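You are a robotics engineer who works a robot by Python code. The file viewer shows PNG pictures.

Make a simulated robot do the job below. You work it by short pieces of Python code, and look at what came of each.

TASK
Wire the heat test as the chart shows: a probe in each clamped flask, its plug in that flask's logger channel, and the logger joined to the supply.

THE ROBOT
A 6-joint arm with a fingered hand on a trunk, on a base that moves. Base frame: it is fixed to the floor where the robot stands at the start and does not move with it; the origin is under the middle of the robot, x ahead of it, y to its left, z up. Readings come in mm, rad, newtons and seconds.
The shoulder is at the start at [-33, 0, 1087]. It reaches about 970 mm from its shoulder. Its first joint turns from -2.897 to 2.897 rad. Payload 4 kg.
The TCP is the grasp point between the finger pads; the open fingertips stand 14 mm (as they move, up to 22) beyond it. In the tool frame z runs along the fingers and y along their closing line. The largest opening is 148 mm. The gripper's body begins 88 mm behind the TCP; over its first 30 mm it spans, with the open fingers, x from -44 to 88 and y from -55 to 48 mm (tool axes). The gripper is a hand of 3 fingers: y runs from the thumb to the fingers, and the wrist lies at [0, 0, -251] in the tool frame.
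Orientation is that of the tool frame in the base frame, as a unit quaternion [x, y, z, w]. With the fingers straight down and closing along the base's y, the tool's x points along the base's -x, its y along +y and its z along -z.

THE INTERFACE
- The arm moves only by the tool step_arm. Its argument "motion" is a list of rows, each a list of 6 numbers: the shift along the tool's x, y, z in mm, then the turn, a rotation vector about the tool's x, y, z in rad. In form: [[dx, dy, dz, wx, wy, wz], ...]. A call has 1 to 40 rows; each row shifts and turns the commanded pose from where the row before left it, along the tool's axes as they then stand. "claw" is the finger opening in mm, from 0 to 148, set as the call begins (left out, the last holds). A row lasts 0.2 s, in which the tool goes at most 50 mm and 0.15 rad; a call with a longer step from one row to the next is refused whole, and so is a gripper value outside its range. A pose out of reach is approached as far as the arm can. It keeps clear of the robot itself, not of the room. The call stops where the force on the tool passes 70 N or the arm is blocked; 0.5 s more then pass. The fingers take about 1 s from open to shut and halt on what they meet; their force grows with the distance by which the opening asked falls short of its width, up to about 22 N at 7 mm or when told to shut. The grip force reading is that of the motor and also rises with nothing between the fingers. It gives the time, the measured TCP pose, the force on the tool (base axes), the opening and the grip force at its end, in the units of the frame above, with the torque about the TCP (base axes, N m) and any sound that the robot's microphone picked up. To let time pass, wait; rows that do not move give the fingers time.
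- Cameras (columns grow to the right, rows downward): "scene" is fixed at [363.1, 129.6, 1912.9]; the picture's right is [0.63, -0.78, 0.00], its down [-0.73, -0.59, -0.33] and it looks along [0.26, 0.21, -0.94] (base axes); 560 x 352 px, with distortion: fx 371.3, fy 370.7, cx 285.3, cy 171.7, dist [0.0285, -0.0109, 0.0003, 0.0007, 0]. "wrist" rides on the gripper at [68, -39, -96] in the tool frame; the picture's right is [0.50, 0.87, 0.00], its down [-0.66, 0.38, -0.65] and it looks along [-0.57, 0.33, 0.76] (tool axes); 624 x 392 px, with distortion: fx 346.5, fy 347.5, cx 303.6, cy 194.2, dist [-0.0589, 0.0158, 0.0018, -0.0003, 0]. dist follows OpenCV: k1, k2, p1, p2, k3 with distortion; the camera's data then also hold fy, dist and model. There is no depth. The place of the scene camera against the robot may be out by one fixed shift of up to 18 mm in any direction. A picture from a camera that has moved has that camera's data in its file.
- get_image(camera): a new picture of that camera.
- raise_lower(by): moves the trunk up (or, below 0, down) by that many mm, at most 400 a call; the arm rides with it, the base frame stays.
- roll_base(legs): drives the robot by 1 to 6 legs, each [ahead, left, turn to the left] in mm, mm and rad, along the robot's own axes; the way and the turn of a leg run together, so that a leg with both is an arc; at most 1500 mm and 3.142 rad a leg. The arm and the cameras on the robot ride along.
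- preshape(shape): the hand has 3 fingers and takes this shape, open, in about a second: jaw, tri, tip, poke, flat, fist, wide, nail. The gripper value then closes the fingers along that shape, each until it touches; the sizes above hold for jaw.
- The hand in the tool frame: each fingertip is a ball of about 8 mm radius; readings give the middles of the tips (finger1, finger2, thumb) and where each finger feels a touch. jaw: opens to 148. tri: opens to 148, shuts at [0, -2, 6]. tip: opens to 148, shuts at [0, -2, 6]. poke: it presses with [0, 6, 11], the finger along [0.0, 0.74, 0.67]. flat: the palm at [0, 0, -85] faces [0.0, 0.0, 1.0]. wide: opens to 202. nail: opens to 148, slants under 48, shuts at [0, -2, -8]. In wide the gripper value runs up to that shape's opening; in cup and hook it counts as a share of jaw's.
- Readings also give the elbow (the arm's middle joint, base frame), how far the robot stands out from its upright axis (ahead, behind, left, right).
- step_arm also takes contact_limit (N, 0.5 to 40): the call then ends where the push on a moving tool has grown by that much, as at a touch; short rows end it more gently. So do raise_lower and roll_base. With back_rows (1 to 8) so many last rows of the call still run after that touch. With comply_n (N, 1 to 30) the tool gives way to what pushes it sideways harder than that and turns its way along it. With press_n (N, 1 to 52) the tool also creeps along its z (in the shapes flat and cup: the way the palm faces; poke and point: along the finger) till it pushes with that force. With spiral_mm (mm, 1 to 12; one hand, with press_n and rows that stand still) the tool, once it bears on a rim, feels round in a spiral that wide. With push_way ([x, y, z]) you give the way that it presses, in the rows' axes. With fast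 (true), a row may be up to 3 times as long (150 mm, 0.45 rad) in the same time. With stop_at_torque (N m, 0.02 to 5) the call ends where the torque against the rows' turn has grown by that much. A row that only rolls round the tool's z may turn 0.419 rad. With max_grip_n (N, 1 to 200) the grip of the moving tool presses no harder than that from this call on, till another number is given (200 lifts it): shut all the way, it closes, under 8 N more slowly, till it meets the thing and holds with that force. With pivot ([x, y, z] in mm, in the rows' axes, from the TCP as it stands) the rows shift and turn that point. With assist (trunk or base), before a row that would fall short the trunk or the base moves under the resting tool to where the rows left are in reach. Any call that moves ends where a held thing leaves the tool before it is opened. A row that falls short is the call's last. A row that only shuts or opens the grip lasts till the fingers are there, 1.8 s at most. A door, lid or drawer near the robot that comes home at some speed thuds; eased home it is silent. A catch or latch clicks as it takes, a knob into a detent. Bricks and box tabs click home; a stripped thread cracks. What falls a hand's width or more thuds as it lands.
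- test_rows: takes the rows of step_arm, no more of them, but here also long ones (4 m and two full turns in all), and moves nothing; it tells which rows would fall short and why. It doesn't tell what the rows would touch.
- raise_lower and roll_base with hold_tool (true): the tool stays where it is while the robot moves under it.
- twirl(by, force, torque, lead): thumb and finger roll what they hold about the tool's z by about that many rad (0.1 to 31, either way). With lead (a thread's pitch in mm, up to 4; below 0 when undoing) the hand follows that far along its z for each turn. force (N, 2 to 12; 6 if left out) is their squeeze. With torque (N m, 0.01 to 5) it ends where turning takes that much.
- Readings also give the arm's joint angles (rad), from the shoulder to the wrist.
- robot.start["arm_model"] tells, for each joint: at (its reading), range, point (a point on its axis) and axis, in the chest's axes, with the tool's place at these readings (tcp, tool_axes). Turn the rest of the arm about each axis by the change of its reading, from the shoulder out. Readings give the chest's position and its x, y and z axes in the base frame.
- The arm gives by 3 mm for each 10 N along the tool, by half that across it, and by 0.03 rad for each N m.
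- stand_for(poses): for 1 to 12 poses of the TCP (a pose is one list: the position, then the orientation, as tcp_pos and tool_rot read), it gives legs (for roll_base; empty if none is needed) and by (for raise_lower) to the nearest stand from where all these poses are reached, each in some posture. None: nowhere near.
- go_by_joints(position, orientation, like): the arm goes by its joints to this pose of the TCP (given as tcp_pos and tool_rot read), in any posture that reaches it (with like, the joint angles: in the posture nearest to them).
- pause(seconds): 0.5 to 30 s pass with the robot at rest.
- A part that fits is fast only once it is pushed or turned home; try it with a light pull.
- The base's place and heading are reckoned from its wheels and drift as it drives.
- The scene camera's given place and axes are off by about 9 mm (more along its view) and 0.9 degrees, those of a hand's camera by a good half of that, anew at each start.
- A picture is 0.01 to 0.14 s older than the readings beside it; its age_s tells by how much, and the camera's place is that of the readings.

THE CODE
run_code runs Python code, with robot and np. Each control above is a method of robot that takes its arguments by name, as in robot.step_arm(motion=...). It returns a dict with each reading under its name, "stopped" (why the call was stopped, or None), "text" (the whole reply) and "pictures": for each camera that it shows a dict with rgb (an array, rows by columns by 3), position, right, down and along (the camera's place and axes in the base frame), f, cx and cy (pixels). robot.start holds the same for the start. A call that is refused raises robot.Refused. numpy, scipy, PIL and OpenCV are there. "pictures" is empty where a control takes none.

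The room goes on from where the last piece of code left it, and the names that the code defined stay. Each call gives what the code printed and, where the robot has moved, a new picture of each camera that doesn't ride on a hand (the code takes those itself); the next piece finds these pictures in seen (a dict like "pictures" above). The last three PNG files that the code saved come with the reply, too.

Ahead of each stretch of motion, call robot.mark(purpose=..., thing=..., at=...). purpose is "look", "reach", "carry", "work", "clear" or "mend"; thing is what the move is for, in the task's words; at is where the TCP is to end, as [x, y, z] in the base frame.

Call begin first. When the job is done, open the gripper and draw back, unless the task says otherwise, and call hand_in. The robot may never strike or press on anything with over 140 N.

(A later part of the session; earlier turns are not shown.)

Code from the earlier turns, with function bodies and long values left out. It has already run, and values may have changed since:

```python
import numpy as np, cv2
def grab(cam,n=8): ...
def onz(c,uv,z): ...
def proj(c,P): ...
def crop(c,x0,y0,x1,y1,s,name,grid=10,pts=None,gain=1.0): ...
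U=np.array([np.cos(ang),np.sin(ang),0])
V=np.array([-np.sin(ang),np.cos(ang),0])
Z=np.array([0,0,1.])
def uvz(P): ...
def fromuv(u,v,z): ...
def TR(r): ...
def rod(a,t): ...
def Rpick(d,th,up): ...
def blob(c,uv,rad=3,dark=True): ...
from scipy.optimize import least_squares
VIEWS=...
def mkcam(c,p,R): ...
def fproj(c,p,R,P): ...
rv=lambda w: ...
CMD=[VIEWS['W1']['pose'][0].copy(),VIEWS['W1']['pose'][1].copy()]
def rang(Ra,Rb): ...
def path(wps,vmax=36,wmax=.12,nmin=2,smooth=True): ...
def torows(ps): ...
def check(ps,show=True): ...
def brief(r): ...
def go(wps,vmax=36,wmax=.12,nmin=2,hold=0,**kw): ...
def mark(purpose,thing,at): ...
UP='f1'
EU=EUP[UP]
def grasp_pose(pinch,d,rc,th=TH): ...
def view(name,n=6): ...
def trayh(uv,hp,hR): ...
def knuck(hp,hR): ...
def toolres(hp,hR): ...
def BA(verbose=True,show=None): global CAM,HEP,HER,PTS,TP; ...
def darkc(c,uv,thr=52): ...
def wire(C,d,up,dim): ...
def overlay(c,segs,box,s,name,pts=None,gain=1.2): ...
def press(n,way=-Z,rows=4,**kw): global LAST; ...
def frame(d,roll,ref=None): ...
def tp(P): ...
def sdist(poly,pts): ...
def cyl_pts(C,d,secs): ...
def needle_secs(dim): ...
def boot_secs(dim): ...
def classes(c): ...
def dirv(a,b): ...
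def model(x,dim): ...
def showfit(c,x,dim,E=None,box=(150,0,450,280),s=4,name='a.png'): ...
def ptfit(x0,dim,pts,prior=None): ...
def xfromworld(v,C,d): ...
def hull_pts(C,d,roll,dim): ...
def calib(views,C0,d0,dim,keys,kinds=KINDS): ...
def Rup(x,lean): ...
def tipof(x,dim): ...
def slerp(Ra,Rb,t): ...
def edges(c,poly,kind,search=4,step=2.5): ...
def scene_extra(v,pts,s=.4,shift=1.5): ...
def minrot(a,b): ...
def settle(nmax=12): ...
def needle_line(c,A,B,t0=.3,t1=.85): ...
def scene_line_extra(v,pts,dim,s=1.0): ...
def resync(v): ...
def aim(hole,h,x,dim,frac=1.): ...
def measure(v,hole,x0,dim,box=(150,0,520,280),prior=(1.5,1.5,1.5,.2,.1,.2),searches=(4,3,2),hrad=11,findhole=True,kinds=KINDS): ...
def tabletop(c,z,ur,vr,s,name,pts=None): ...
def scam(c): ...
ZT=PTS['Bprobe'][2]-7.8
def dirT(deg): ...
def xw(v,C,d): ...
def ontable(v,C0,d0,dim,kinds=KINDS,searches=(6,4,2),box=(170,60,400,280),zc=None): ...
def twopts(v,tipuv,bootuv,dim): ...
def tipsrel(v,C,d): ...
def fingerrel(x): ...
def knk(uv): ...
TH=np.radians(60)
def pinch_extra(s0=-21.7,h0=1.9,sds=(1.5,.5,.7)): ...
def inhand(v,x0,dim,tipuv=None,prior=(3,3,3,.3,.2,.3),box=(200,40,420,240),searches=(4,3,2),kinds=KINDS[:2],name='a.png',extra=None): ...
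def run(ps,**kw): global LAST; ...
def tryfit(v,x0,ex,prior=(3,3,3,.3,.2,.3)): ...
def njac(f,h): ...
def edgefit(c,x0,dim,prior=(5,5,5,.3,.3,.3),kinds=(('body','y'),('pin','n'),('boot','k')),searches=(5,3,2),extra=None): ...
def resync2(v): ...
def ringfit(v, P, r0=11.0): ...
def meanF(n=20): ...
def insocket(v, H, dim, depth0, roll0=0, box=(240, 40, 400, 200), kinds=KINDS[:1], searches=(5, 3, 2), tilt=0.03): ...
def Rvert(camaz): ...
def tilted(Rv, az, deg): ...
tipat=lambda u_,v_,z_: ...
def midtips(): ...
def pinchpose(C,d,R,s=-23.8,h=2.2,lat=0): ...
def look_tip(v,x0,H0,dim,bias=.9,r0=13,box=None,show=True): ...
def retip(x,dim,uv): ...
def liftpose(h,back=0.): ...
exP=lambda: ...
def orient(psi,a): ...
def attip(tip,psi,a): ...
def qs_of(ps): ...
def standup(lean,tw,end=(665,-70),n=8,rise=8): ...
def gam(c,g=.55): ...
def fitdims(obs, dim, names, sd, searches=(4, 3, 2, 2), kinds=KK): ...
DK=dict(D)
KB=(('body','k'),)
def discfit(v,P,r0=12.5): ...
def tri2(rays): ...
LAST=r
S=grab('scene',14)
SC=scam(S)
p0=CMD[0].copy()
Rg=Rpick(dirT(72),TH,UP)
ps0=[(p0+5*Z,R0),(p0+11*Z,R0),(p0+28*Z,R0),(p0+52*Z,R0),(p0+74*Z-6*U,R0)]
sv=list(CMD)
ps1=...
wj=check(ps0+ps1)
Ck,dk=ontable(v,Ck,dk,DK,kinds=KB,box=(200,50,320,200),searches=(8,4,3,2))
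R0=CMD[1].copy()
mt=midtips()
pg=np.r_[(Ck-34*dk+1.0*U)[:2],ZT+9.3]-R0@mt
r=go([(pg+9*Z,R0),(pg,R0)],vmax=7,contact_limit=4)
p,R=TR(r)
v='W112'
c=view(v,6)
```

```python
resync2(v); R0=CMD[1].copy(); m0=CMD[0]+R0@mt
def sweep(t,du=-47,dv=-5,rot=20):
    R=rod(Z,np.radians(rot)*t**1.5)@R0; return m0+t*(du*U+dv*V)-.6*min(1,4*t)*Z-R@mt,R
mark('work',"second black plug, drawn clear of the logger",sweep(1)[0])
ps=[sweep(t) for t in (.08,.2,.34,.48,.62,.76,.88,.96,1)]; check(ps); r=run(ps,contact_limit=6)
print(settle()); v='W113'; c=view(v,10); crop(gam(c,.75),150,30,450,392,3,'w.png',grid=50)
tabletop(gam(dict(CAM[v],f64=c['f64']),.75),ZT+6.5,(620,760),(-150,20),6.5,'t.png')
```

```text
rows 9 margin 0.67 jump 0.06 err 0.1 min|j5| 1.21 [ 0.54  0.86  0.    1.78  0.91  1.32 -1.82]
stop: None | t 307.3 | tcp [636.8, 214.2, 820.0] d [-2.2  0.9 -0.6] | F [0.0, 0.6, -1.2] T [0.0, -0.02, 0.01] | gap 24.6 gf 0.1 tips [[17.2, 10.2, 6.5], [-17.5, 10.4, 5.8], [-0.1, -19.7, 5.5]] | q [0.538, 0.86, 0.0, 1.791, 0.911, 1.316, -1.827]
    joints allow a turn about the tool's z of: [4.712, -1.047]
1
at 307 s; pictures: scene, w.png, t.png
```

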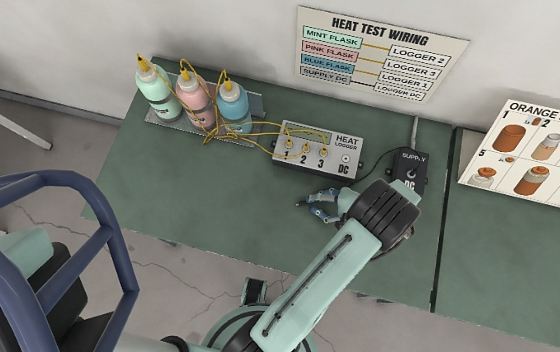

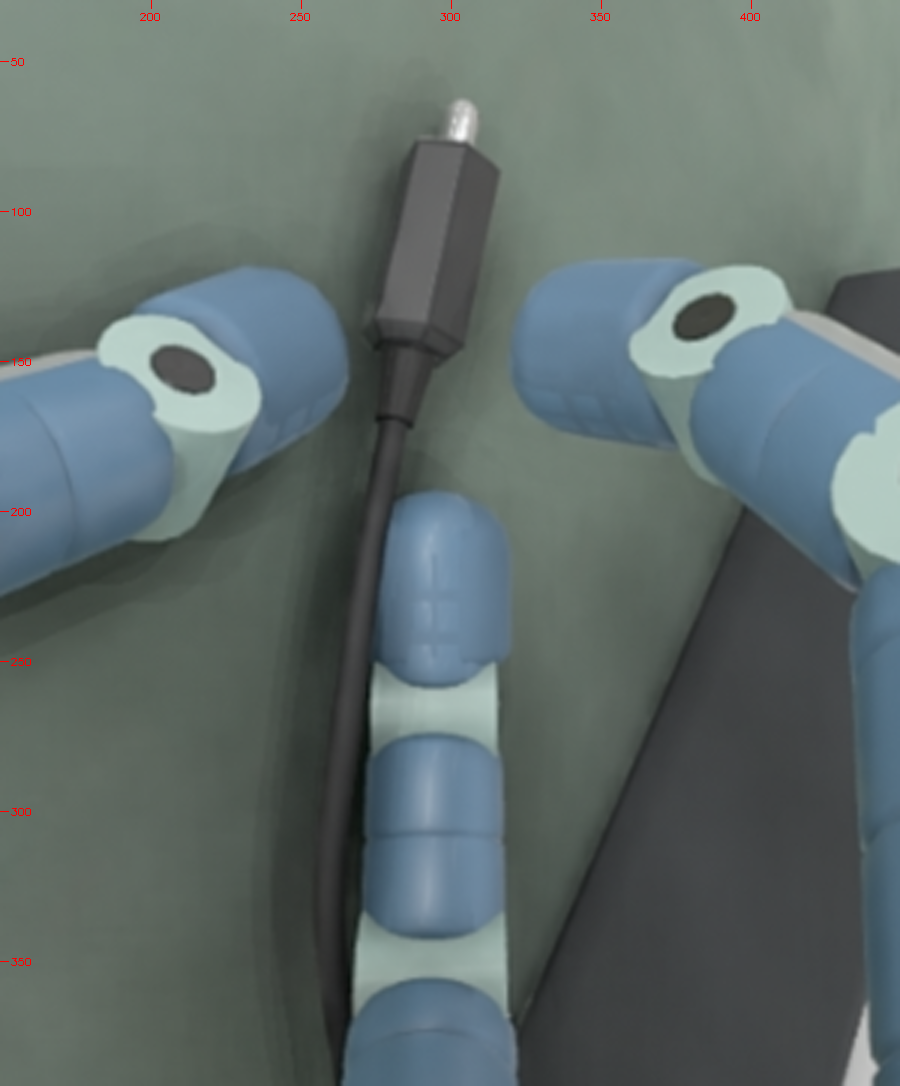

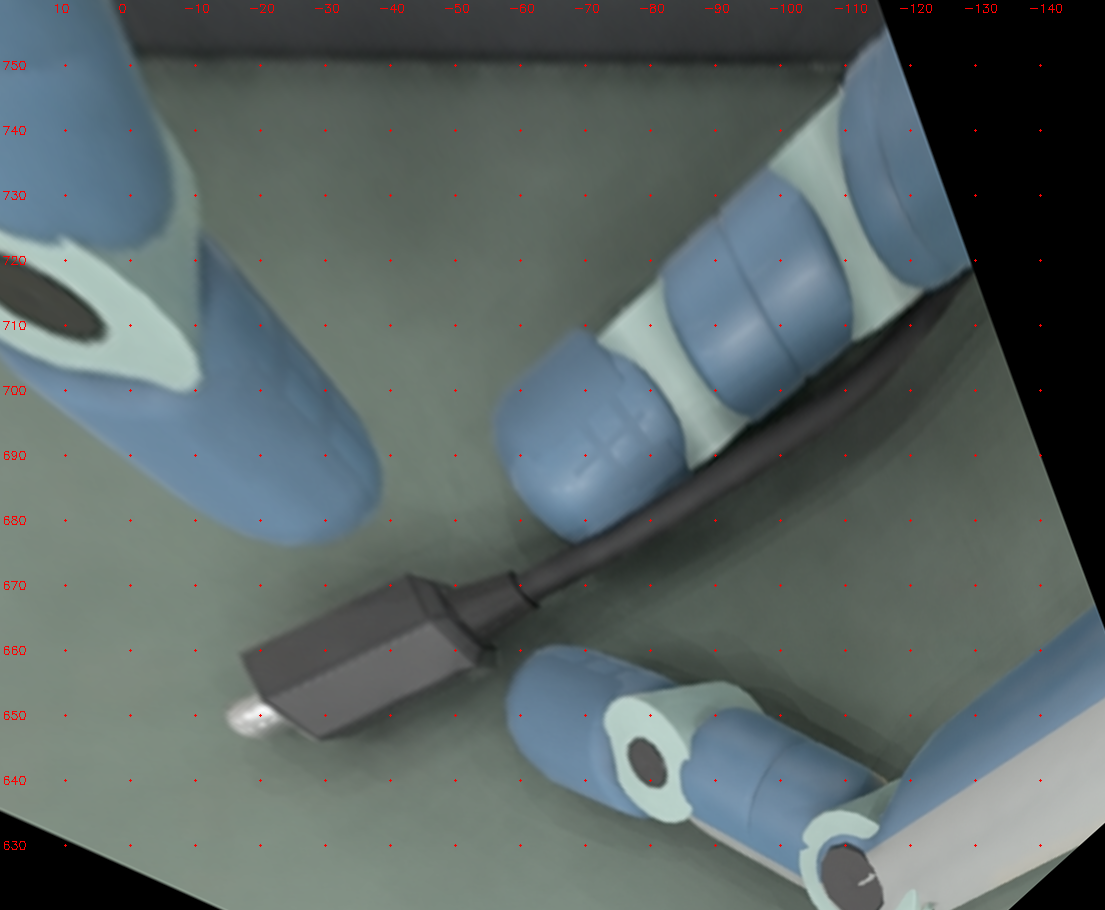

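```python
Ck,dk=ontable(v,fromuv(658,-37,ZT+6.5),dirT(113),DK,kinds=KB,box=(240,50,360,200),searches=(6,4,3,2)); tipsrel(v,Ck,dk)
resync2(v); Rg=Rpick(dirT(109),TH,UP); mt=6*Z-7.4*EU; pg=np.r_[(Ck-25*dk)[:2],ZT+10.5]-Rg@mt
r=go([(pg,Rg)],vmax=4,wmax=.07,claw=15)
print(settle()); v='W114'; c=view(v,10)
Ck,dk=ontable(v,Ck,dk,DK,kinds=KB,box=(240,60,380,220),searches=(8,5,3,2)); tipsrel(v,Ck,dk); crop(gam(c,.6),240,70,360,220,7,'b.png')
```

```text
on table [658.7 -39.  806.8] dir 114.6 {'body': 82}
tips s,lat,h [[-17.1, -2.8, 26.6], [-38.2, -12.7, 0.9], [-25.0, 19.5, 1.4]]
rows 7 margin 0.57 jump 0.04 err 0.0 min|j5| 1.32 [ 0.45  0.92  0.    1.61  0.71  1.44 -1.81]
stop: None | t 309.2 | tcp [636.1, 219.0, 821.2] d [ 0.4 -0.6  1. ] | F [0.0, 0.0, 0.3] T [0.01, -0.03, 0.01] | gap 14.6 gf 0.1 tips [[14.0, 7.3, 6.1], [-14.0, 8.3, 5.4], [-0.8, -14.8, 6.1]] | q [0.452, 0.918, 0.0, 1.606, 0.714, 1.445, -1.806]
    joints allow a turn about the tool's z of: [4.712, -1.047]
3
on table [657.8 -38.8 806.8] dir 126.3 {'body': 78}
tips s,lat,h [[-15.3, 1.5, 24.9], [-31.5, -9.0, 4.6], [-23.1, 16.3, 4.2]]
at 309 s; pictures: scene, a.png, b.png
```

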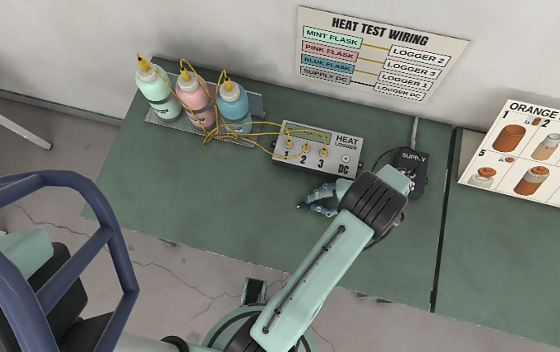

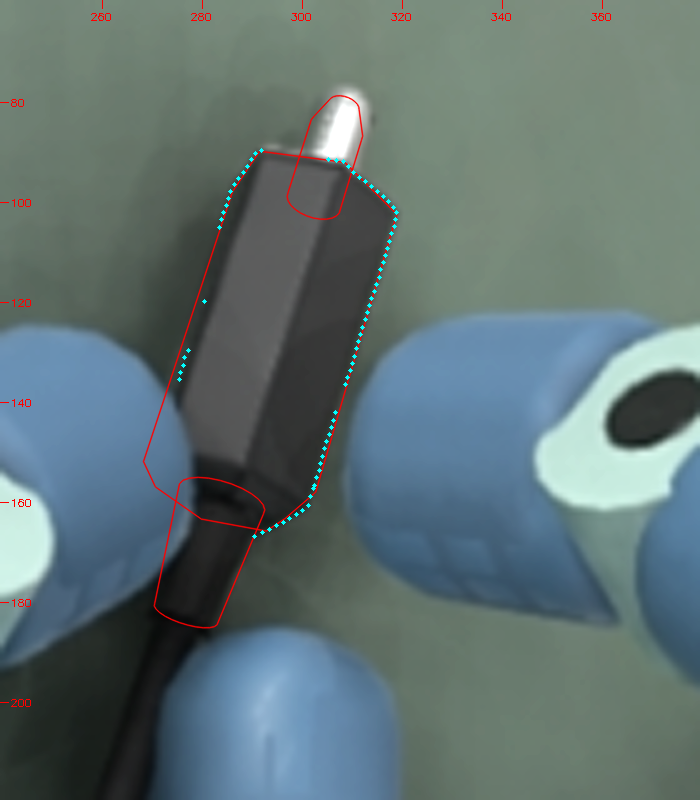

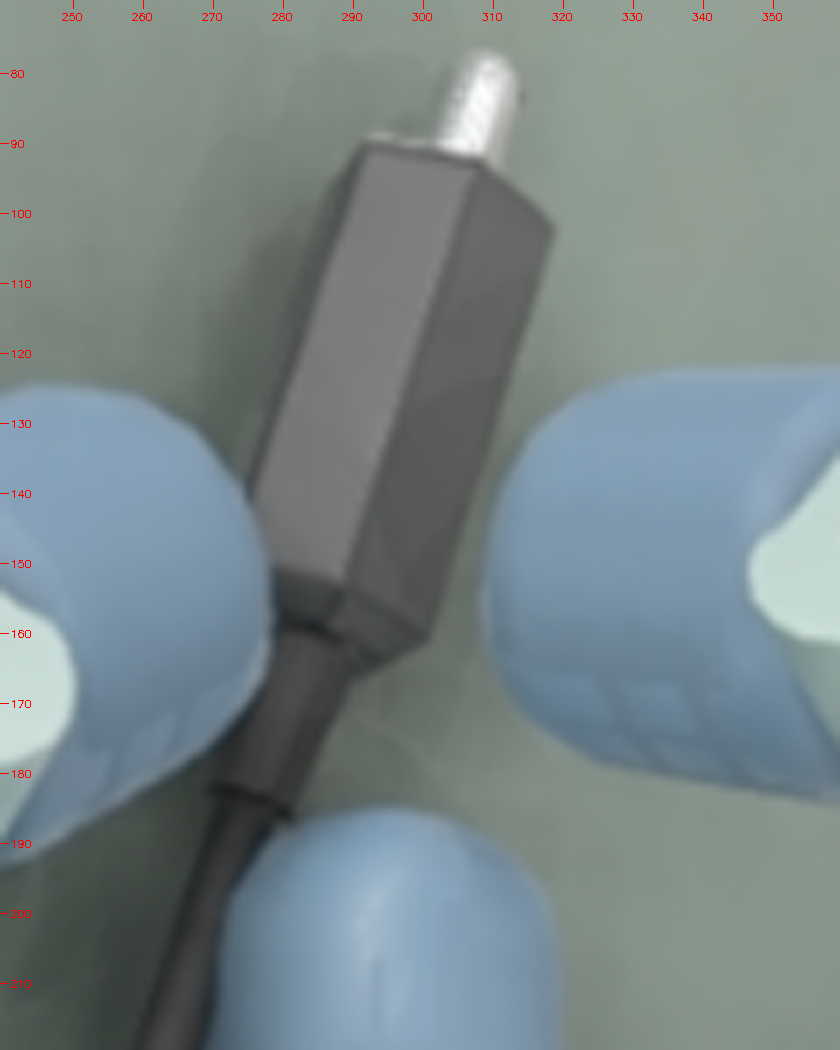

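```python
resync2(v); p0=CMD[0].copy(); R0=CMD[1].copy(); mt=midtips(); m0=p0+R0@mt; R1=rod(Z,np.radians(2.5))@R0; hd=dirT(112)
ps=[(m0+3.6*hd*min(1,h/1.5)+.8*dirT(22)*min(1,h/1.5)-h*Z-Rr@mt,Rr) for h,Rr in ((.6,slerp(R0,R1,.5)),(1.5,R1),(2.6,R1),(3.7,R1),(4.8,R1),(5.9,R1))]
r=run(ps,contact_limit=4)
p1=CMD[0].copy(); R1=CMD[1].copy()
r=run([(p1-1.8*Z,R1)]*2); p,R=TR(r); print('tip heights',((np.array(r['fingertips'])@R.T+p)[:,2]-ZT).round(1))
v='W115'; c=view(v,10); Ck,dk=ontable(v,Ck,dk,DK,kinds=KB,box=(240,60,380,220),searches=(6,4,3,2)); tipsrel(v,Ck,dk); crop(gam(c,.6),240,70,360,220,7,'b.png')
```

```text
stop: stopped in row 6: the force on the tool changed by as much as was asked; the commanded pose now lies on the row's line, as far along as the tool got | t 311.3 | tcp [635.4, 222.9, 817.3] d [0. 0. 0.] | F [0.5, 1.1, 3.4] T [0.01, -0.04, 0.03] | gap 14.5 gf 0.1 tips [[14.0, 7.3, 6.1], [-13.3, 8.5, 6.3], [-0.8, -14.8, 6.1]] | q [0.433, 0.932, 0.0, 1.576, 0.686, 1.461, -1.81]
    touch: [-, [-33.9, 11.7, -3.7], [-4.7, -15.8, 15.8]]
    joints allow a turn about the tool's z of: [4.712, -1.047]
    stopped in row 6: the force on the tool changed by as much as was asked; the commanded pose now lies on the row's line, as far along as the tool got
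stop: None | t 312.1 | tcp [635.3, 222.8, 817.1] d [-0.1 -0.1  1.6] | F [0.3, 0.6, 6.5] T [0.04, 0.02, 0.0] | gap 14.5 gf 0.1 tips [[14.0, 7.3, 6.1], [-13.3, 8.5, 6.3], [-0.8, -14.8, 6.1]] | q [0.433, 0.934, 0.0, 1.574, 0.686, 1.463, -1.81]
    touch: [-, [-33.4, 11.8, -4.5], [-5.2, -16.5, 15.6]]
    joints allow a turn about the tool's z of: [4.712, -1.047]
tip heights [27.5  7.4  6.8]
on table [657.2 -41.5 806.8] dir 126.6 {'body': 59}
tips s,lat,h [[-10.6, -2.1, 20.9], [-25.3, -13.5, 0.8], [-19.1, 12.2, 0.2]]
at 312 s; pictures: scene, a.png, b.png
```

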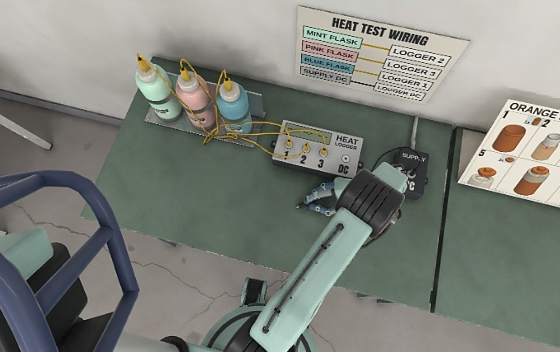

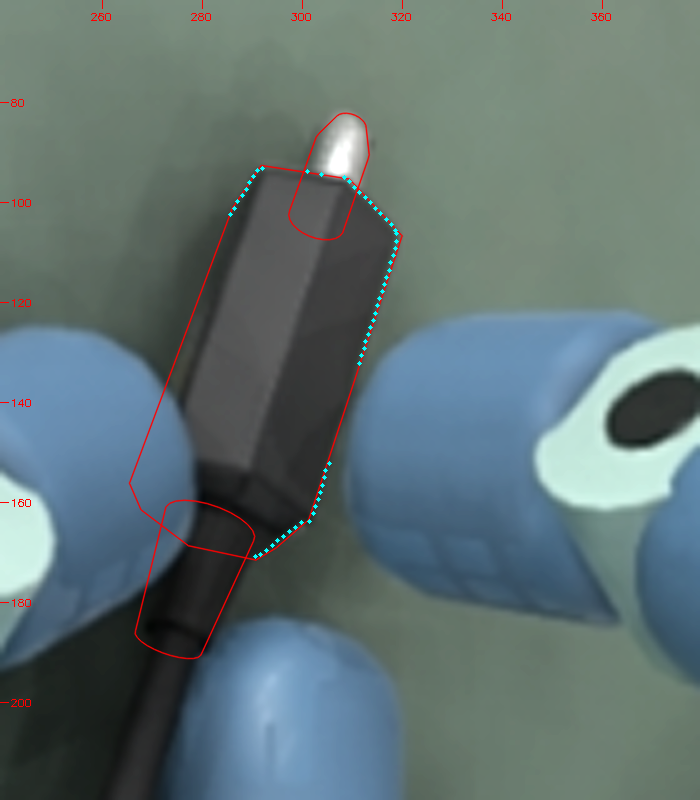

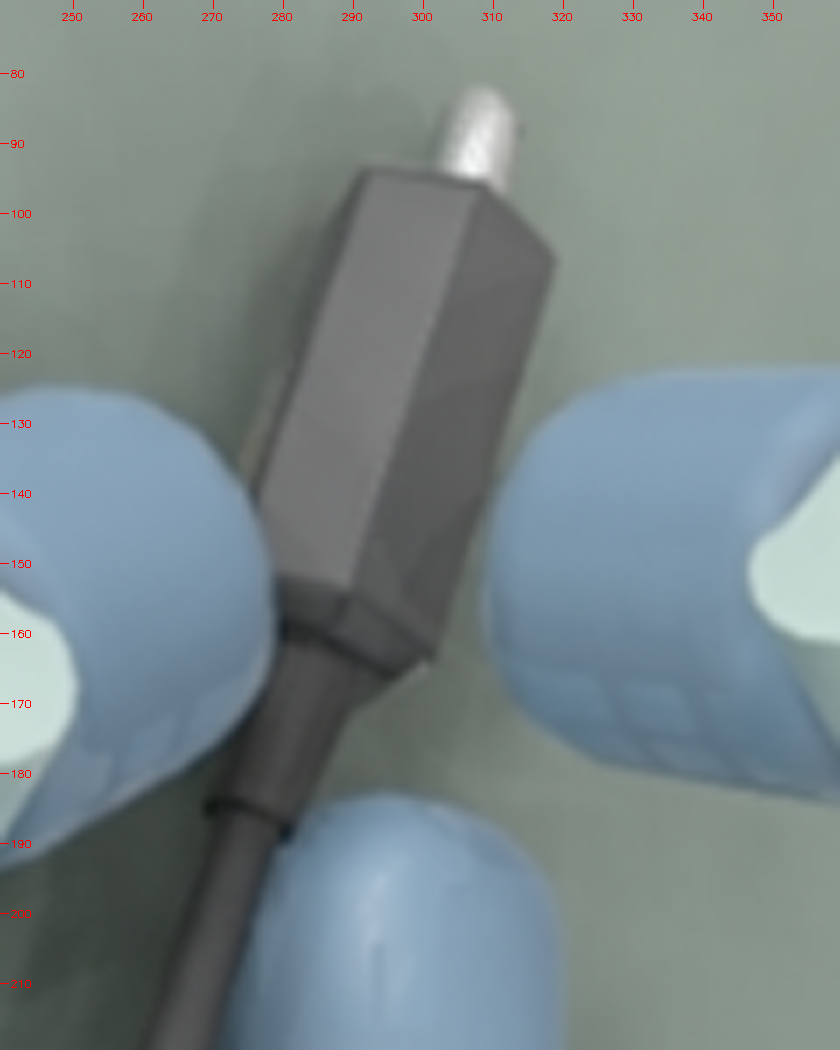

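```python
p1=CMD[0].copy(); R1=CMD[1].copy()
r=run([(p1-.5*Z,R1)]*3,claw=0,max_grip_n=7.5)
hole=fromuv(817.5,-130.5,854.2)
mark('carry',"second plug of the black lead, to the logger's DC socket",hole+65*Z)
p1=CMD[0].copy(); ax=np.cross(Z,hd)
r=run([(p1+h*Z,rod(ax,max(0,h-9)*.005)@R1) for h in (4,9,15,21,27)])
print(settle()); v='W116'; c=view(v,10); x=inhand(v,np.r_[3,.8,29.5,np.radians([62,-7,-4])],DK,box=(240,60,380,220),extra=pinch_extra(s0=-23,h0=4,sds=(1.5,.7,1.5)),searches=(10,6,4,2),kinds=KB); fingerrel(x); XK=x.copy()
```

```text
stop: None | t 313.3 | tcp [635.4, 222.8, 815.1] d [ 0.  -0.1  0.1] | F [0.5, 0.1, 2.8] T [0.01, 0.02, -0.02] | gap 0.1 gf 5.8 tips [[6.5, 3.0, 5.9], [-8.2, 5.9, 7.0], [0.0, -8.9, 5.9]] | q [0.433, 0.937, 0.0, 1.573, 0.686, 1.461, -1.81]
    mean force: [0.13, 0.06, 2.67]
    touch: [[2.9, 1.3, 11.2], [-6.2, 0.9, 6.7], [-1.7, -4.2, 8.0]]
    joints allow a turn about the tool's z of: [4.712, -1.047]
stop: None | t 314.8 | tcp [634.5, 221.8, 843.2] d [-0.9 -1.1  1.2] | F [0.5, 0.1, 0.8] T [-0.03, 0.01, -0.01] | gap 0.0 gf 3.5 tips [[4.9, 2.7, 4.9], [-8.0, 7.3, 7.2], [0.4, -8.6, 7.0]] | q [0.426, 0.82, 0.0, 1.658, 0.667, 1.396, -1.785]
    touch: [-, [-5.2, 2.3, 6.3], [-1.9, -3.6, 8.4]]
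    joints allow a turn about the tool's z of: [4.712, -1.222]
1
x [ 3.4  0.9 29.5] [64.  -5.2 -8.4] ex [-0.2  0.1 -0.3] {'body': 38} tip [648.8 -15.1 824.6] d [-0.446  0.881 -0.155]
finger s,rad,ang [(-21.1, 12.8, 91), (-23.9, 9.8, 163), (-22.8, 9.5, 26)]
at 315 s; pictures: scene, a.png
```

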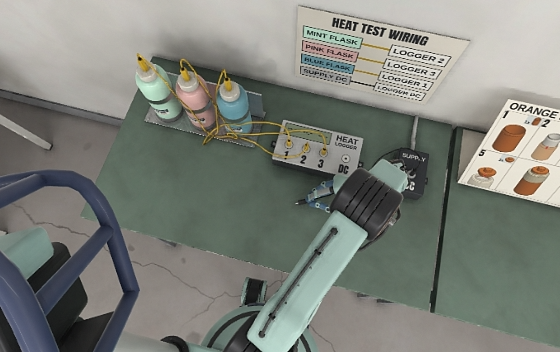

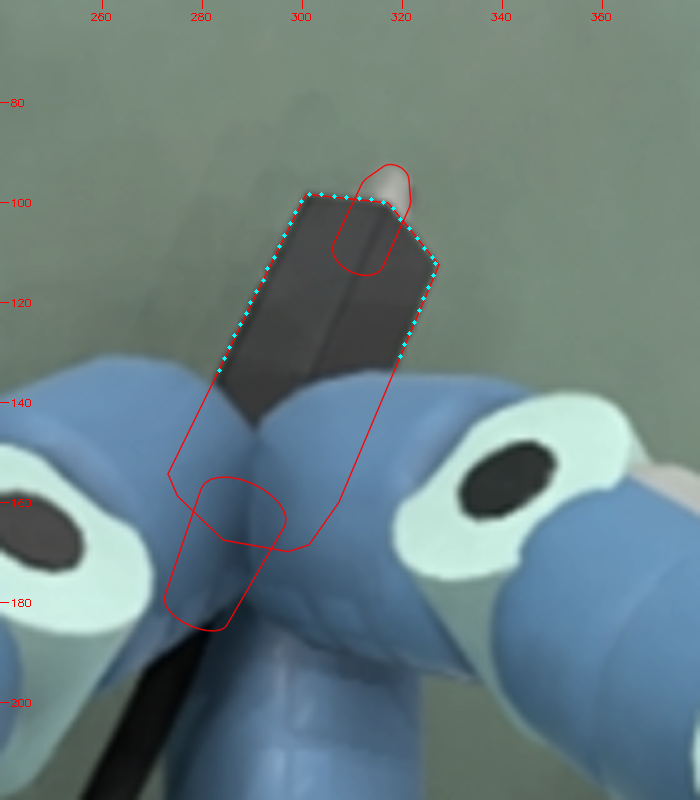

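```python
resync2(v); R1=CMD[1].copy(); Ri=Rup(XK,np.radians(125)); pe=hole+15*Z-Ri@tipof(XK,DK)
wps=[(fromuv(680,-70,890),slerp(R1,Ri,.25)),(fromuv(735,-105,935),slerp(R1,Ri,.72)),(pe+14*Z-18*U+3*V,Ri),(pe,Ri)]
ps=path(wps,vmax=22,wmax=.1); wj=check(ps); assert wj[2]<1 and wj[0]>.05 and wj[1]<.4
r=run(ps)
print(settle()); v='W117'; c=view(v,10); crop(gam(c,.9),0,0,624,392,2,'w.png',grid=50,pts=[tp(tipof(XK,DK)),proj(CAM[v],hole)])
H,rr,n=ringfit(v,onz(CAM[v],blob(c,proj(CAM[v],hole),12),854.2),12.9); print(uvz(H),rr,n)
x=inhand(v,XK,DK,box=(280,50,370,150),extra=pinch_extra(s0=-23.5,h0=4.5,sds=(1.5,.8,1.5)),searches=(6,4,2,2),kinds=KB); fingerrel(x)
```

```text
rows 18 margin 0.61 jump 0.20 err 0.0 min|j5| 0.55 [ 0.    0.4   0.    1.87 -0.75  0.56 -0.32]
stop: None | t 318.8 | tcp [787.7, 225.3, 922.6] d [-1.9  0.5  0.5] | F [-0.4, -0.1, -0.7] T [0.02, 0.02, 0.03] | gap 0.0 gf 2.8 tips [[4.9, 2.7, 4.9], [-8.5, 5.3, 6.8], [-0.1, -9.6, 5.8]] | q [0.003, 0.4, 0.0, 1.869, -0.742, 0.56, -0.332]
    touch: [-, [-4.5, 1.9, 7.4], -]
    joints allow a turn about the tool's z of: [3.316, -2.618]
1
[ 817.79121496 -132.32295702  854.2       ] 12.945701403546394 58
x [ 4.9  2.3 30.2] [60.  -2.6 -4.7] ex [-1.5  0.6 -0.9] {'body': 43} tip [ 816.4 -125.3  867.8] d [ 0.009  0.084 -0.996]
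finger s,rad,ang [(-21.8, 12.8, 91), (-25.7, 8.7, 163), (-25.9, 9.5, 23)]
at 319 s; pictures: scene, w.png, a.png
```

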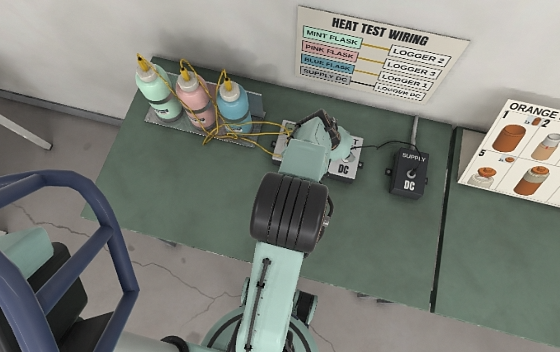

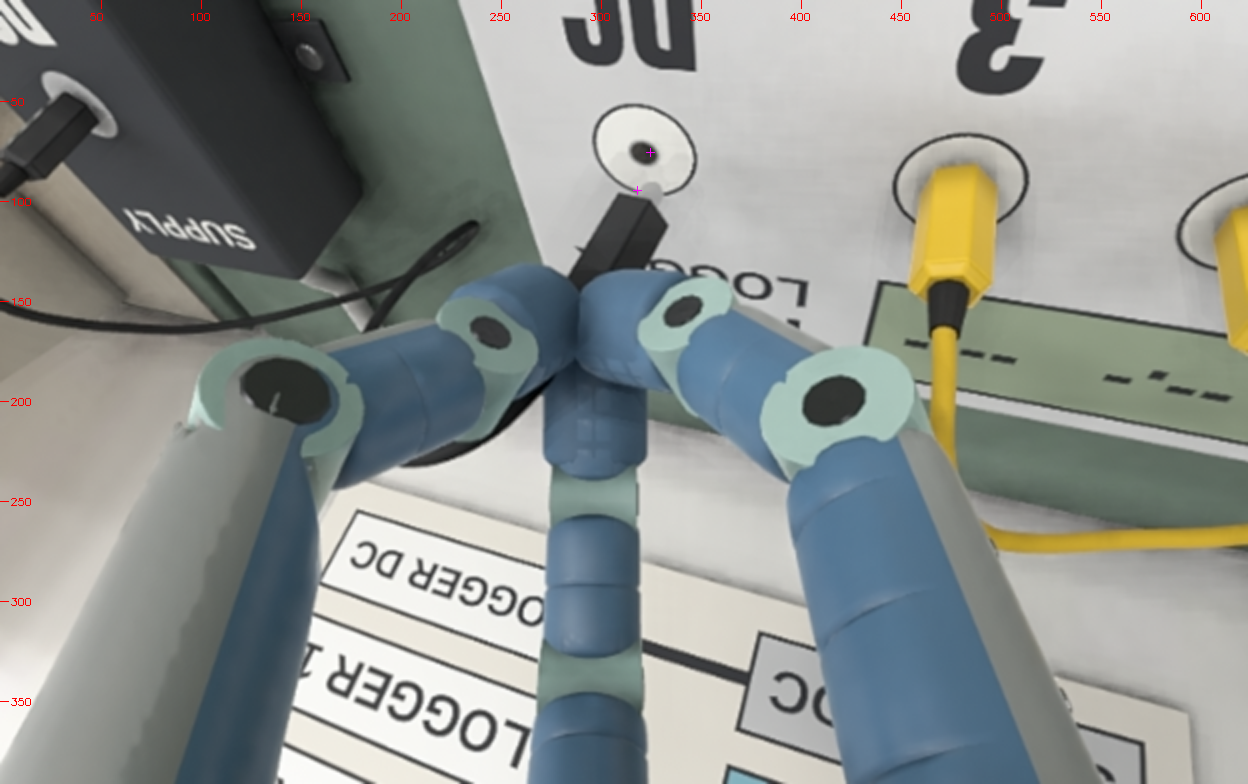

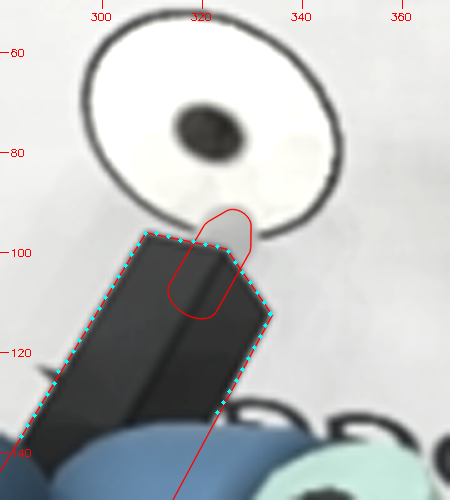

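```python
XK=retip(x,DK,(326.4,94.2)); print(np.linalg.norm(tipof(XK,DK)-HEP))
resync2(v); pe,Ri=aim(H,2.2,XK,DK,frac=.75)
mark('work',"second black plug, into the logger's DC socket",pe-6*Z)
r=go([(pe+3*Z,Ri),(pe,Ri)],vmax=5,wmax=.035,nmin=3)
print(settle()); v='W118'; c=view(v,10)
H,rr,n=ringfit(v,H,12.9); p,R=VIEWS[v]['pose']; print(uvz(H).round(1),round(rr,2),n,'tip-hole',uvz(p+R@tipof(XK,DK)-H).round(1),tp(tipof(XK,DK)).round(1),proj(CAM[v],H).round(1))
crop(gam(c,1),300,68,350,118,18,'b.png',grid=5,pts=[tp(tipof(XK,DK)),proj(CAM[v],H)])
```

```text
163.92743532648169
rows 3 margin 0.70 jump 0.05 err 0.0 min|j5| 0.57 [-0.02  0.44  0.    1.86 -0.87  0.59 -0.21]
stop: None | t 319.9 | tcp [792.1, 223.3, 908.4] d [ 1.1  0.1 -1.8] | F [0.0, 0.3, -0.3] T [0.0, -0.02, 0.03] | gap 0.0 gf 3.4 tips [[4.9, 2.7, 4.9], [-8.5, 5.3, 6.8], [-0.1, -9.6, 5.8]] | q [-0.017, 0.44, 0.0, 1.866, -0.881, 0.585, -0.201]
    touch: [-, [-4.1, 2.0, 8.2], [-1.0, -3.7, 7.2]]
    joints allow a turn about the tool's z of: [3.142, -2.793]
1
[ 817.1 -131.8  854.2] 12.78 51 tip-hole [ 2.2 -1.8  0.7] [326.4  94.2] [330.1  90. ]
at 320 s; pictures: scene, b.png
```

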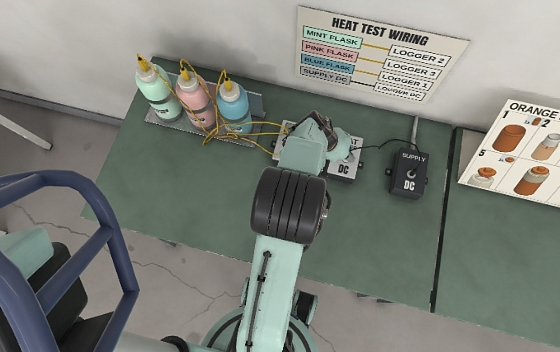

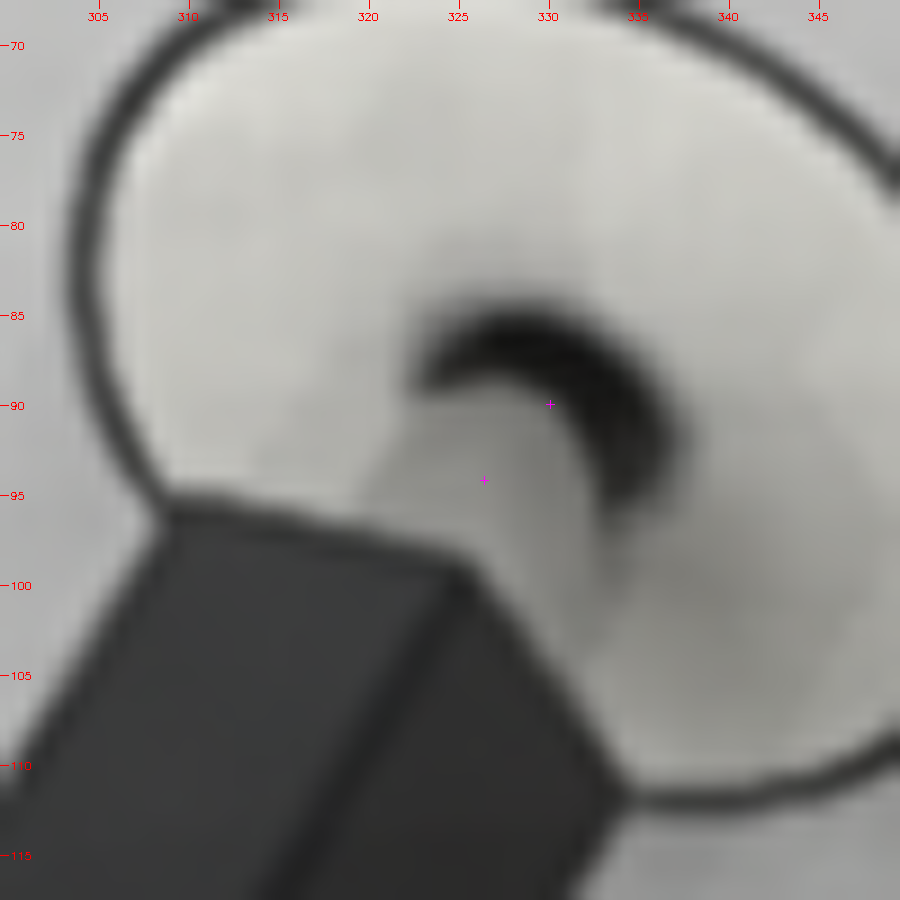

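```python
XK=retip(XK,DK,(327.3,91.7)); Hh=onz(CAM[v],(330,90),854.2-1.2); off=Hh+.2*Z-(p+R@tipof(XK,DK)); print(uvz(off).round(2))
p0=CMD[0].copy(); R0=CMD[1].copy(); Ts3=VIEWS[v]['pose'][0].copy()
r=run([(p0+off*[.8,.8,.2],R0),(p0+off,R0)])
print(settle()); v='W119'; c=view(v,10); print('moved',uvz(VIEWS[v]['pose'][0]-Ts3).round(1))
H,rr,n=ringfit(v,H,12.9); p,R=VIEWS[v]['pose']; print(uvz(H).round(1),round(rr,2),n,'tip-hole',uvz(p+R@tipof(XK,DK)-H).round(1),tp(tipof(XK,DK)).round(1),proj(CAM[v],H).round(1))
crop(gam(c,1),300,68,350,118,18,'b.png',grid=5,pts=[tp(tipof(XK,DK)),proj(CAM[v],H)])
```

```text
[-0.3   0.96 -0.84]
stop: None | t 320.3 | tcp [790.6, 222.5, 909.5] d [ 0.3 -1.4  0.2] | F [-0.1, 1.2, -0.3] T [0.0, -0.01, -0.02] | gap 0.0 gf 4.0 tips [[4.9, 2.7, 4.9], [-8.5, 5.3, 6.8], [-0.1, -9.6, 5.8]] | q [-0.019, 0.44, 0.0, 1.868, -0.883, 0.585, -0.197]
    touch: [-, [-4.2, 2.5, 8.2], [-0.9, -4.1, 6.7]]
    joints allow a turn about the tool's z of: [3.142, -2.793]
1
moved [-0.8  0.4  1. ]
[ 817.6 -132.9  854.2] 12.9 50 tip-hole [ 0.1 -0.   0.9] [327.3  91.7] [327.9  90.3]
at 320 s; pictures: scene, b.png
```

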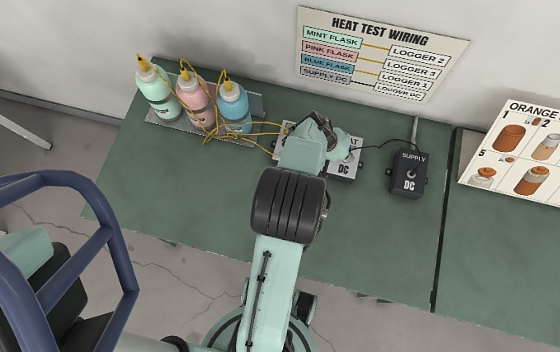

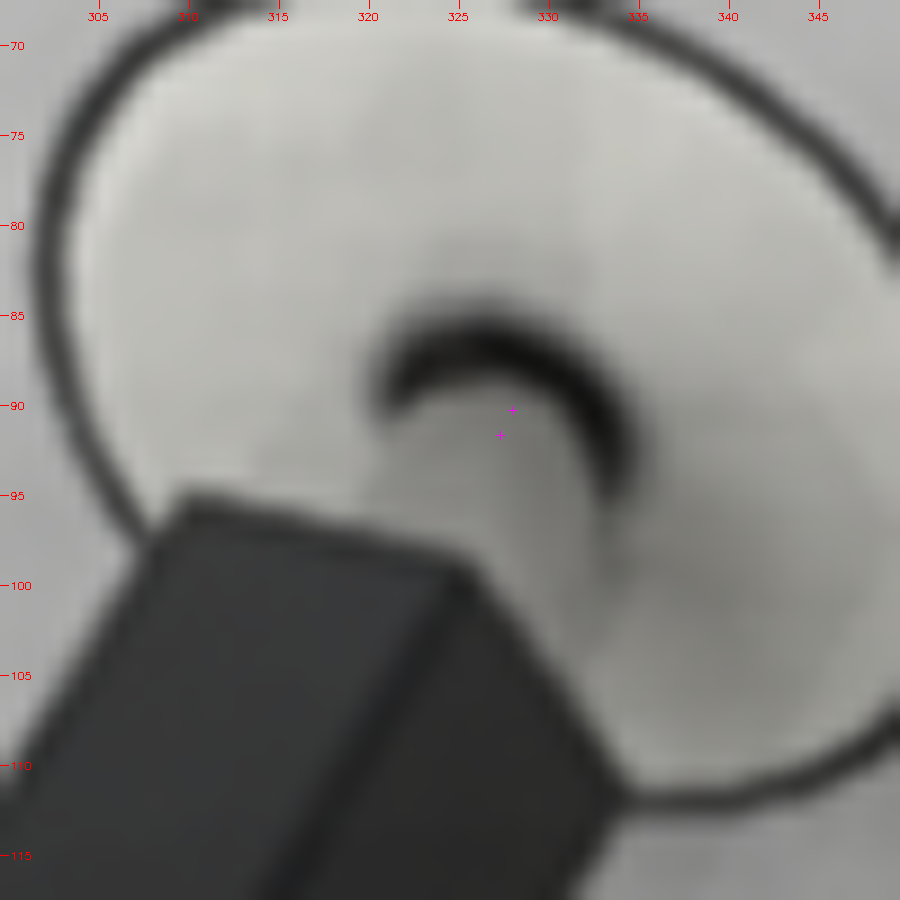

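```python
Ts3=VIEWS[v]['pose'][0].copy(); p0=CMD[0].copy()
r=run([(p0-.2*U-h*Z,R0) for h in (1.1,2.2,3.3,4.4,5.4,6.3)],contact_limit=3.5)
print(settle()); v='W120'; c=view(v,10); mv=uvz(VIEWS[v]['pose'][0]-Ts3); print('moved',mv.round(1))
H,rr,n=ringfit(v,H,12.9); print(uvz(H),rr,n)
y,xx=insocket(v,H,DK,max(0,-mv[2]-.9),XK[5],box=(270,60,380,170),tilt=.08,kinds=KB); fingerrel(xx)
```

```text
stop: stopped in row 6: the force on the tool changed by as much as was asked; the commanded pose now lies on the row's line, as far along as the tool got | t 322.1 | tcp [791.4, 224.1, 905.6] d [0. 0. 0.] | F [-0.4, 0.2, 0.2] T [0.01, 0.0, -0.02] | gap 0.0 gf 4.8 tips [[4.9, 2.7, 4.9], [-6.9, 6.2, 5.9], [0.0, -8.4, 5.8]] | q [-0.019, 0.447, 0.0, 1.871, -0.895, 0.578, -0.182]
    joints allow a turn about the tool's z of: [3.142, -2.793]
    stopped in row 6: the force on the tool changed by as much as was asked; the commanded pose now lies on the row's line, as far along as the tool got
1
moved [ 0.4  0.7 -4. ]
[ 819.42493028 -132.44205413  854.2       ] 12.94311749495506 50
depth 2.2 of 10.4 tilt [0.5 2. ] roll -4 off [-0.03 -0.05] {'body': 51}
finger s,rad,ang [(-21.3, 13.8, 89), (-25.1, 10.0, 146), (-25.3, 9.4, 33)]
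at 322 s; pictures: scene, a.png
```

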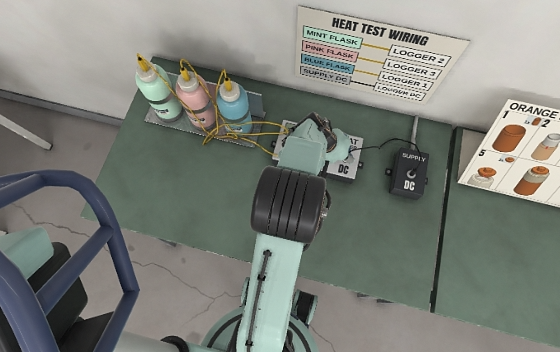

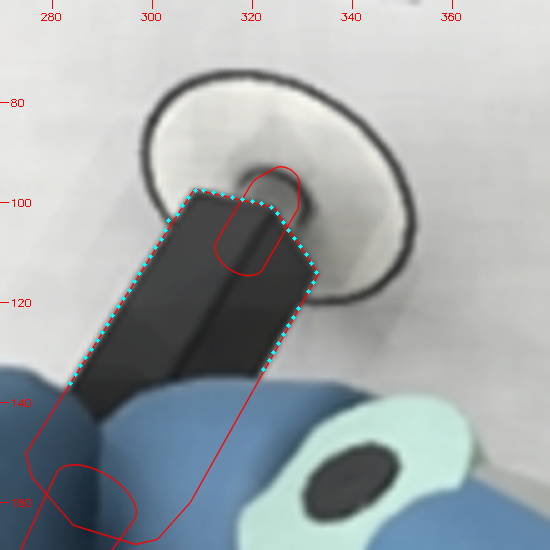

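```python
HD=fromuv(818.2,-132.3,854.2); zs=854.2-y[0]+DK['pin']+28.6
CMD[0],CMD[1]=TR(LAST); Rv=minrot(CMD[1]@Z,-Z)@CMD[1]; pv=np.r_[HD[:2],zs+6+8.4]
mark('work',"second black plug, pressed home in the logger's DC socket",pv-8*Z)
p0=CMD[0].copy(); R0=CMD[1].copy()
ts=[0,.06,.16,.3,.46,.63,.8,.93,1]
ps=[(p0+(pv-p0)*[t,t,t]+1.0*np.sin(np.pi*t)*Z,slerp(R0,Rv,t)) for t in ts]; wj=check(ps); print(uvz(pv-p0)); assert wj[0]>.1
r=run(ps,claw=11.5)
print(settle()); v='W121'; c=view(v,10)
P,rr,n=ringfit(v,HD,12.9); print(None if P is None else uvz(P),rr,n, 'tcp-hole',uvz(VIEWS[v]['pose'][0]-P).round(1))
y,xx=insocket(v,HD if P is None else P,DK,2.2,xx[5],box=(240,80,360,210),tilt=.12,searches=(8,4,2),kinds=KB); fingerrel(xx)
crop(gam(c,.6),240,80,360,220,7,'b.png')
```

```text
rows 9 margin 0.70 jump 0.18 err 0.0 min|j5| 0.58 [ 0.19  0.56  0.    1.54  0.04  0.89 -1.16]
[ 5.01576169 -8.74367855 -0.20284253]
stop: None | t 324.7 | tcp [799.7, 217.2, 904.7] d [ 0.1 -1.  -0.7] | F [0.4, -0.2, -0.2] T [-0.04, -0.01, -0.02] | gap 9.9 gf 0.1 tips [[11.8, 8.0, 6.2], [-11.2, 6.3, 5.7], [0.1, -13.8, 5.8]] | q [0.192, 0.559, 0.0, 1.538, 0.04, 0.892, -1.157]
    joints allow a turn about the tool's z of: [4.189, -1.745]
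1
[ 817.88337535 -132.61979354  854.2       ] 12.762075714569399 43 tcp-hole [ 0.2 -1.3 50.8]
depth 7.1 of 10.4 tilt [-14.8  15. ] roll -11 off [0.01 0.01] {'body': 38}
finger s,rad,ang [(-20.0, 27.1, 90), (-28.3, 8.8, 133), (-25.5, 19.2, 29)]
at 325 s; pictures: scene, a.png, b.png
```

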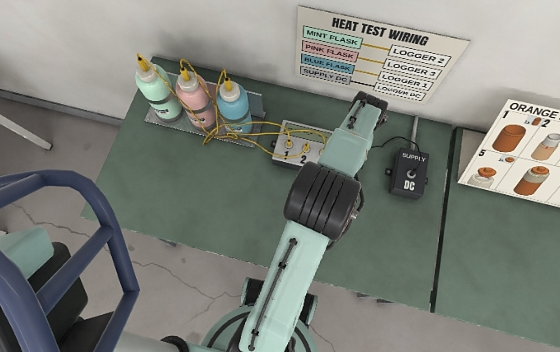

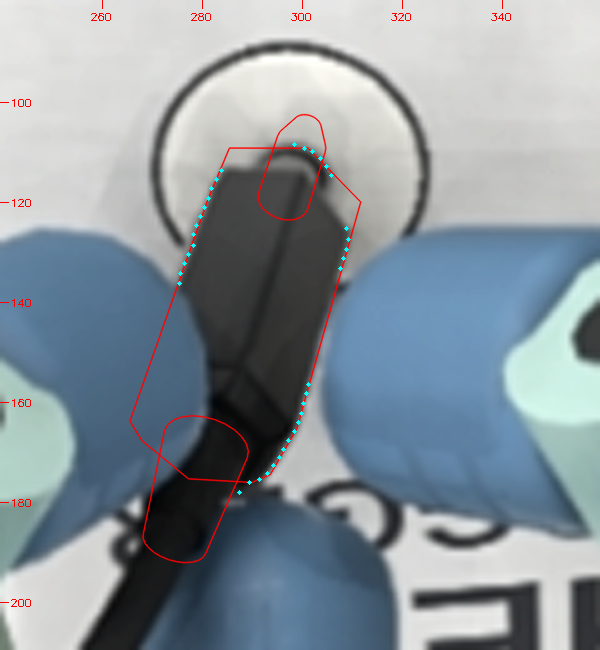

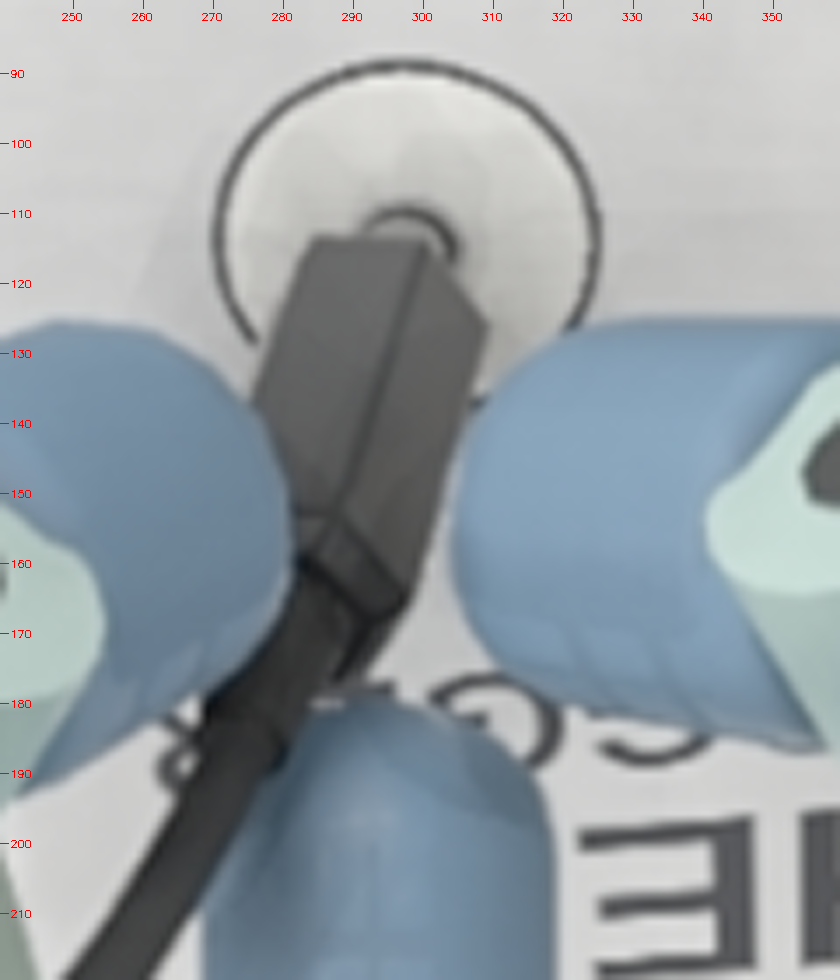

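```python
def gx(y,H_,dim):
    d=-Z+y[1]*U+y[2]*V; d/=np.linalg.norm(d); C=H_+d*(y[0]-dim['pin']-dim['L']/2); x=xw(v,C,d); x[5]=y[3]; return x
def resid(y):
    x=gx(y,P,DK); hp=tp(hull_pts(x[:3],dirv(x[3],x[4]),x[5],DK)); fr=hp[:6]; sh=hp[6:12]; out=[]
    for q in [(284.5,113.3),(300,113.8),(309.3,126)]: out+=list(fr[np.argmin(np.linalg.norm(fr-q,axis=1))]-q)
    for q in [(287,152.5),(298,165)]: out+=list(.5*(sh[np.argmin(np.linalg.norm(sh-q,axis=1))]-q))
    out+=list(.5*(tp(x[:3]-dirv(x[3],x[4])*(14.5+10))-(274.5,185)))
    return np.array(out)
s_=least_squares(resid,[2,-.08,.14,-.1],x_scale=[1,.03,.03,.1]); y=s_.x; print(y[0].round(1),np.degrees(y[1:]).round(1),np.abs(s_.fun).max().round(1))
xx=gx(y,P,DK); fingerrel(xx); showfit(gam(c,.6),xx,DK,None,box=(240,80,360,210),s=6)
p,R=VIEWS[v]['pose']; d=dirv(xx[3],xx[4]); bt=xx[:3]+d*((6-xx[2])/d[2]); print('boot at tip level, tool',bt.round(1),'bench offset',uvz(R@bt).round(1))
```

```text
1.2 [-4.  11.3 -5.1] 0.7
finger s,rad,ang [(-17.4, 21.8, 99), (-21.9, 11.5, 178), (-22.2, 11.7, 11)]
boot at tip level, tool [-6.8 -4.3  6. ] bench offset [ 2.9 -7.5 -6. ]
at 325 s; pictures: a.png
```

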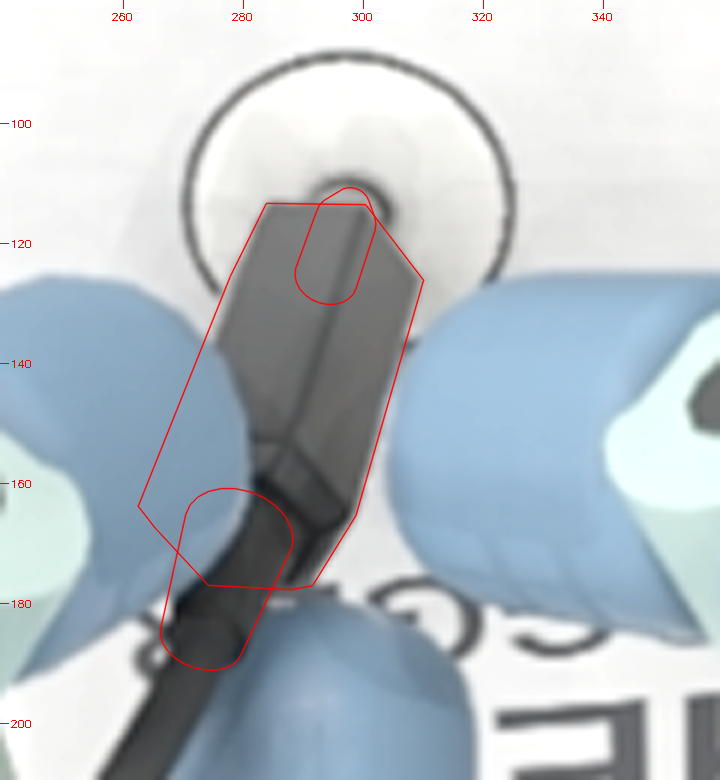

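```python
p0=CMD[0].copy(); R0=CMD[1].copy(); go_=2.6*U-6.6*V; Ts3=VIEWS[v]['pose'][0].copy()
r=run([(p0+.45*go_+1.3*Z,R0),(p0+go_+1.5*Z,R0)])
print(settle()); v='W122'; c=view(v,6); crop(gam(c,.6),240,80,360,220,7,'a.png'); print('moved',uvz(VIEWS[v]['pose'][0]-Ts3).round(1))
```

```text
stop: None | t 325.4 | tcp [805.1, 212.7, 906.1] d [ 0.4 -0.6 -0.8] | F [-0.6, -0.5, 0.2] T [-0.02, 0.02, 0.04] | gap 9.9 gf 0.1 tips [[11.8, 8.0, 6.2], [-11.2, 6.3, 5.7], [0.1, -13.8, 5.8]] | q [0.202, 0.565, 0.0, 1.517, 0.042, 0.902, -1.168]
    joints allow a turn about the tool's z of: [4.189, -1.745]
1
moved [ 3.3 -5.8  1.1]
at 325 s; pictures: scene, a.png
```

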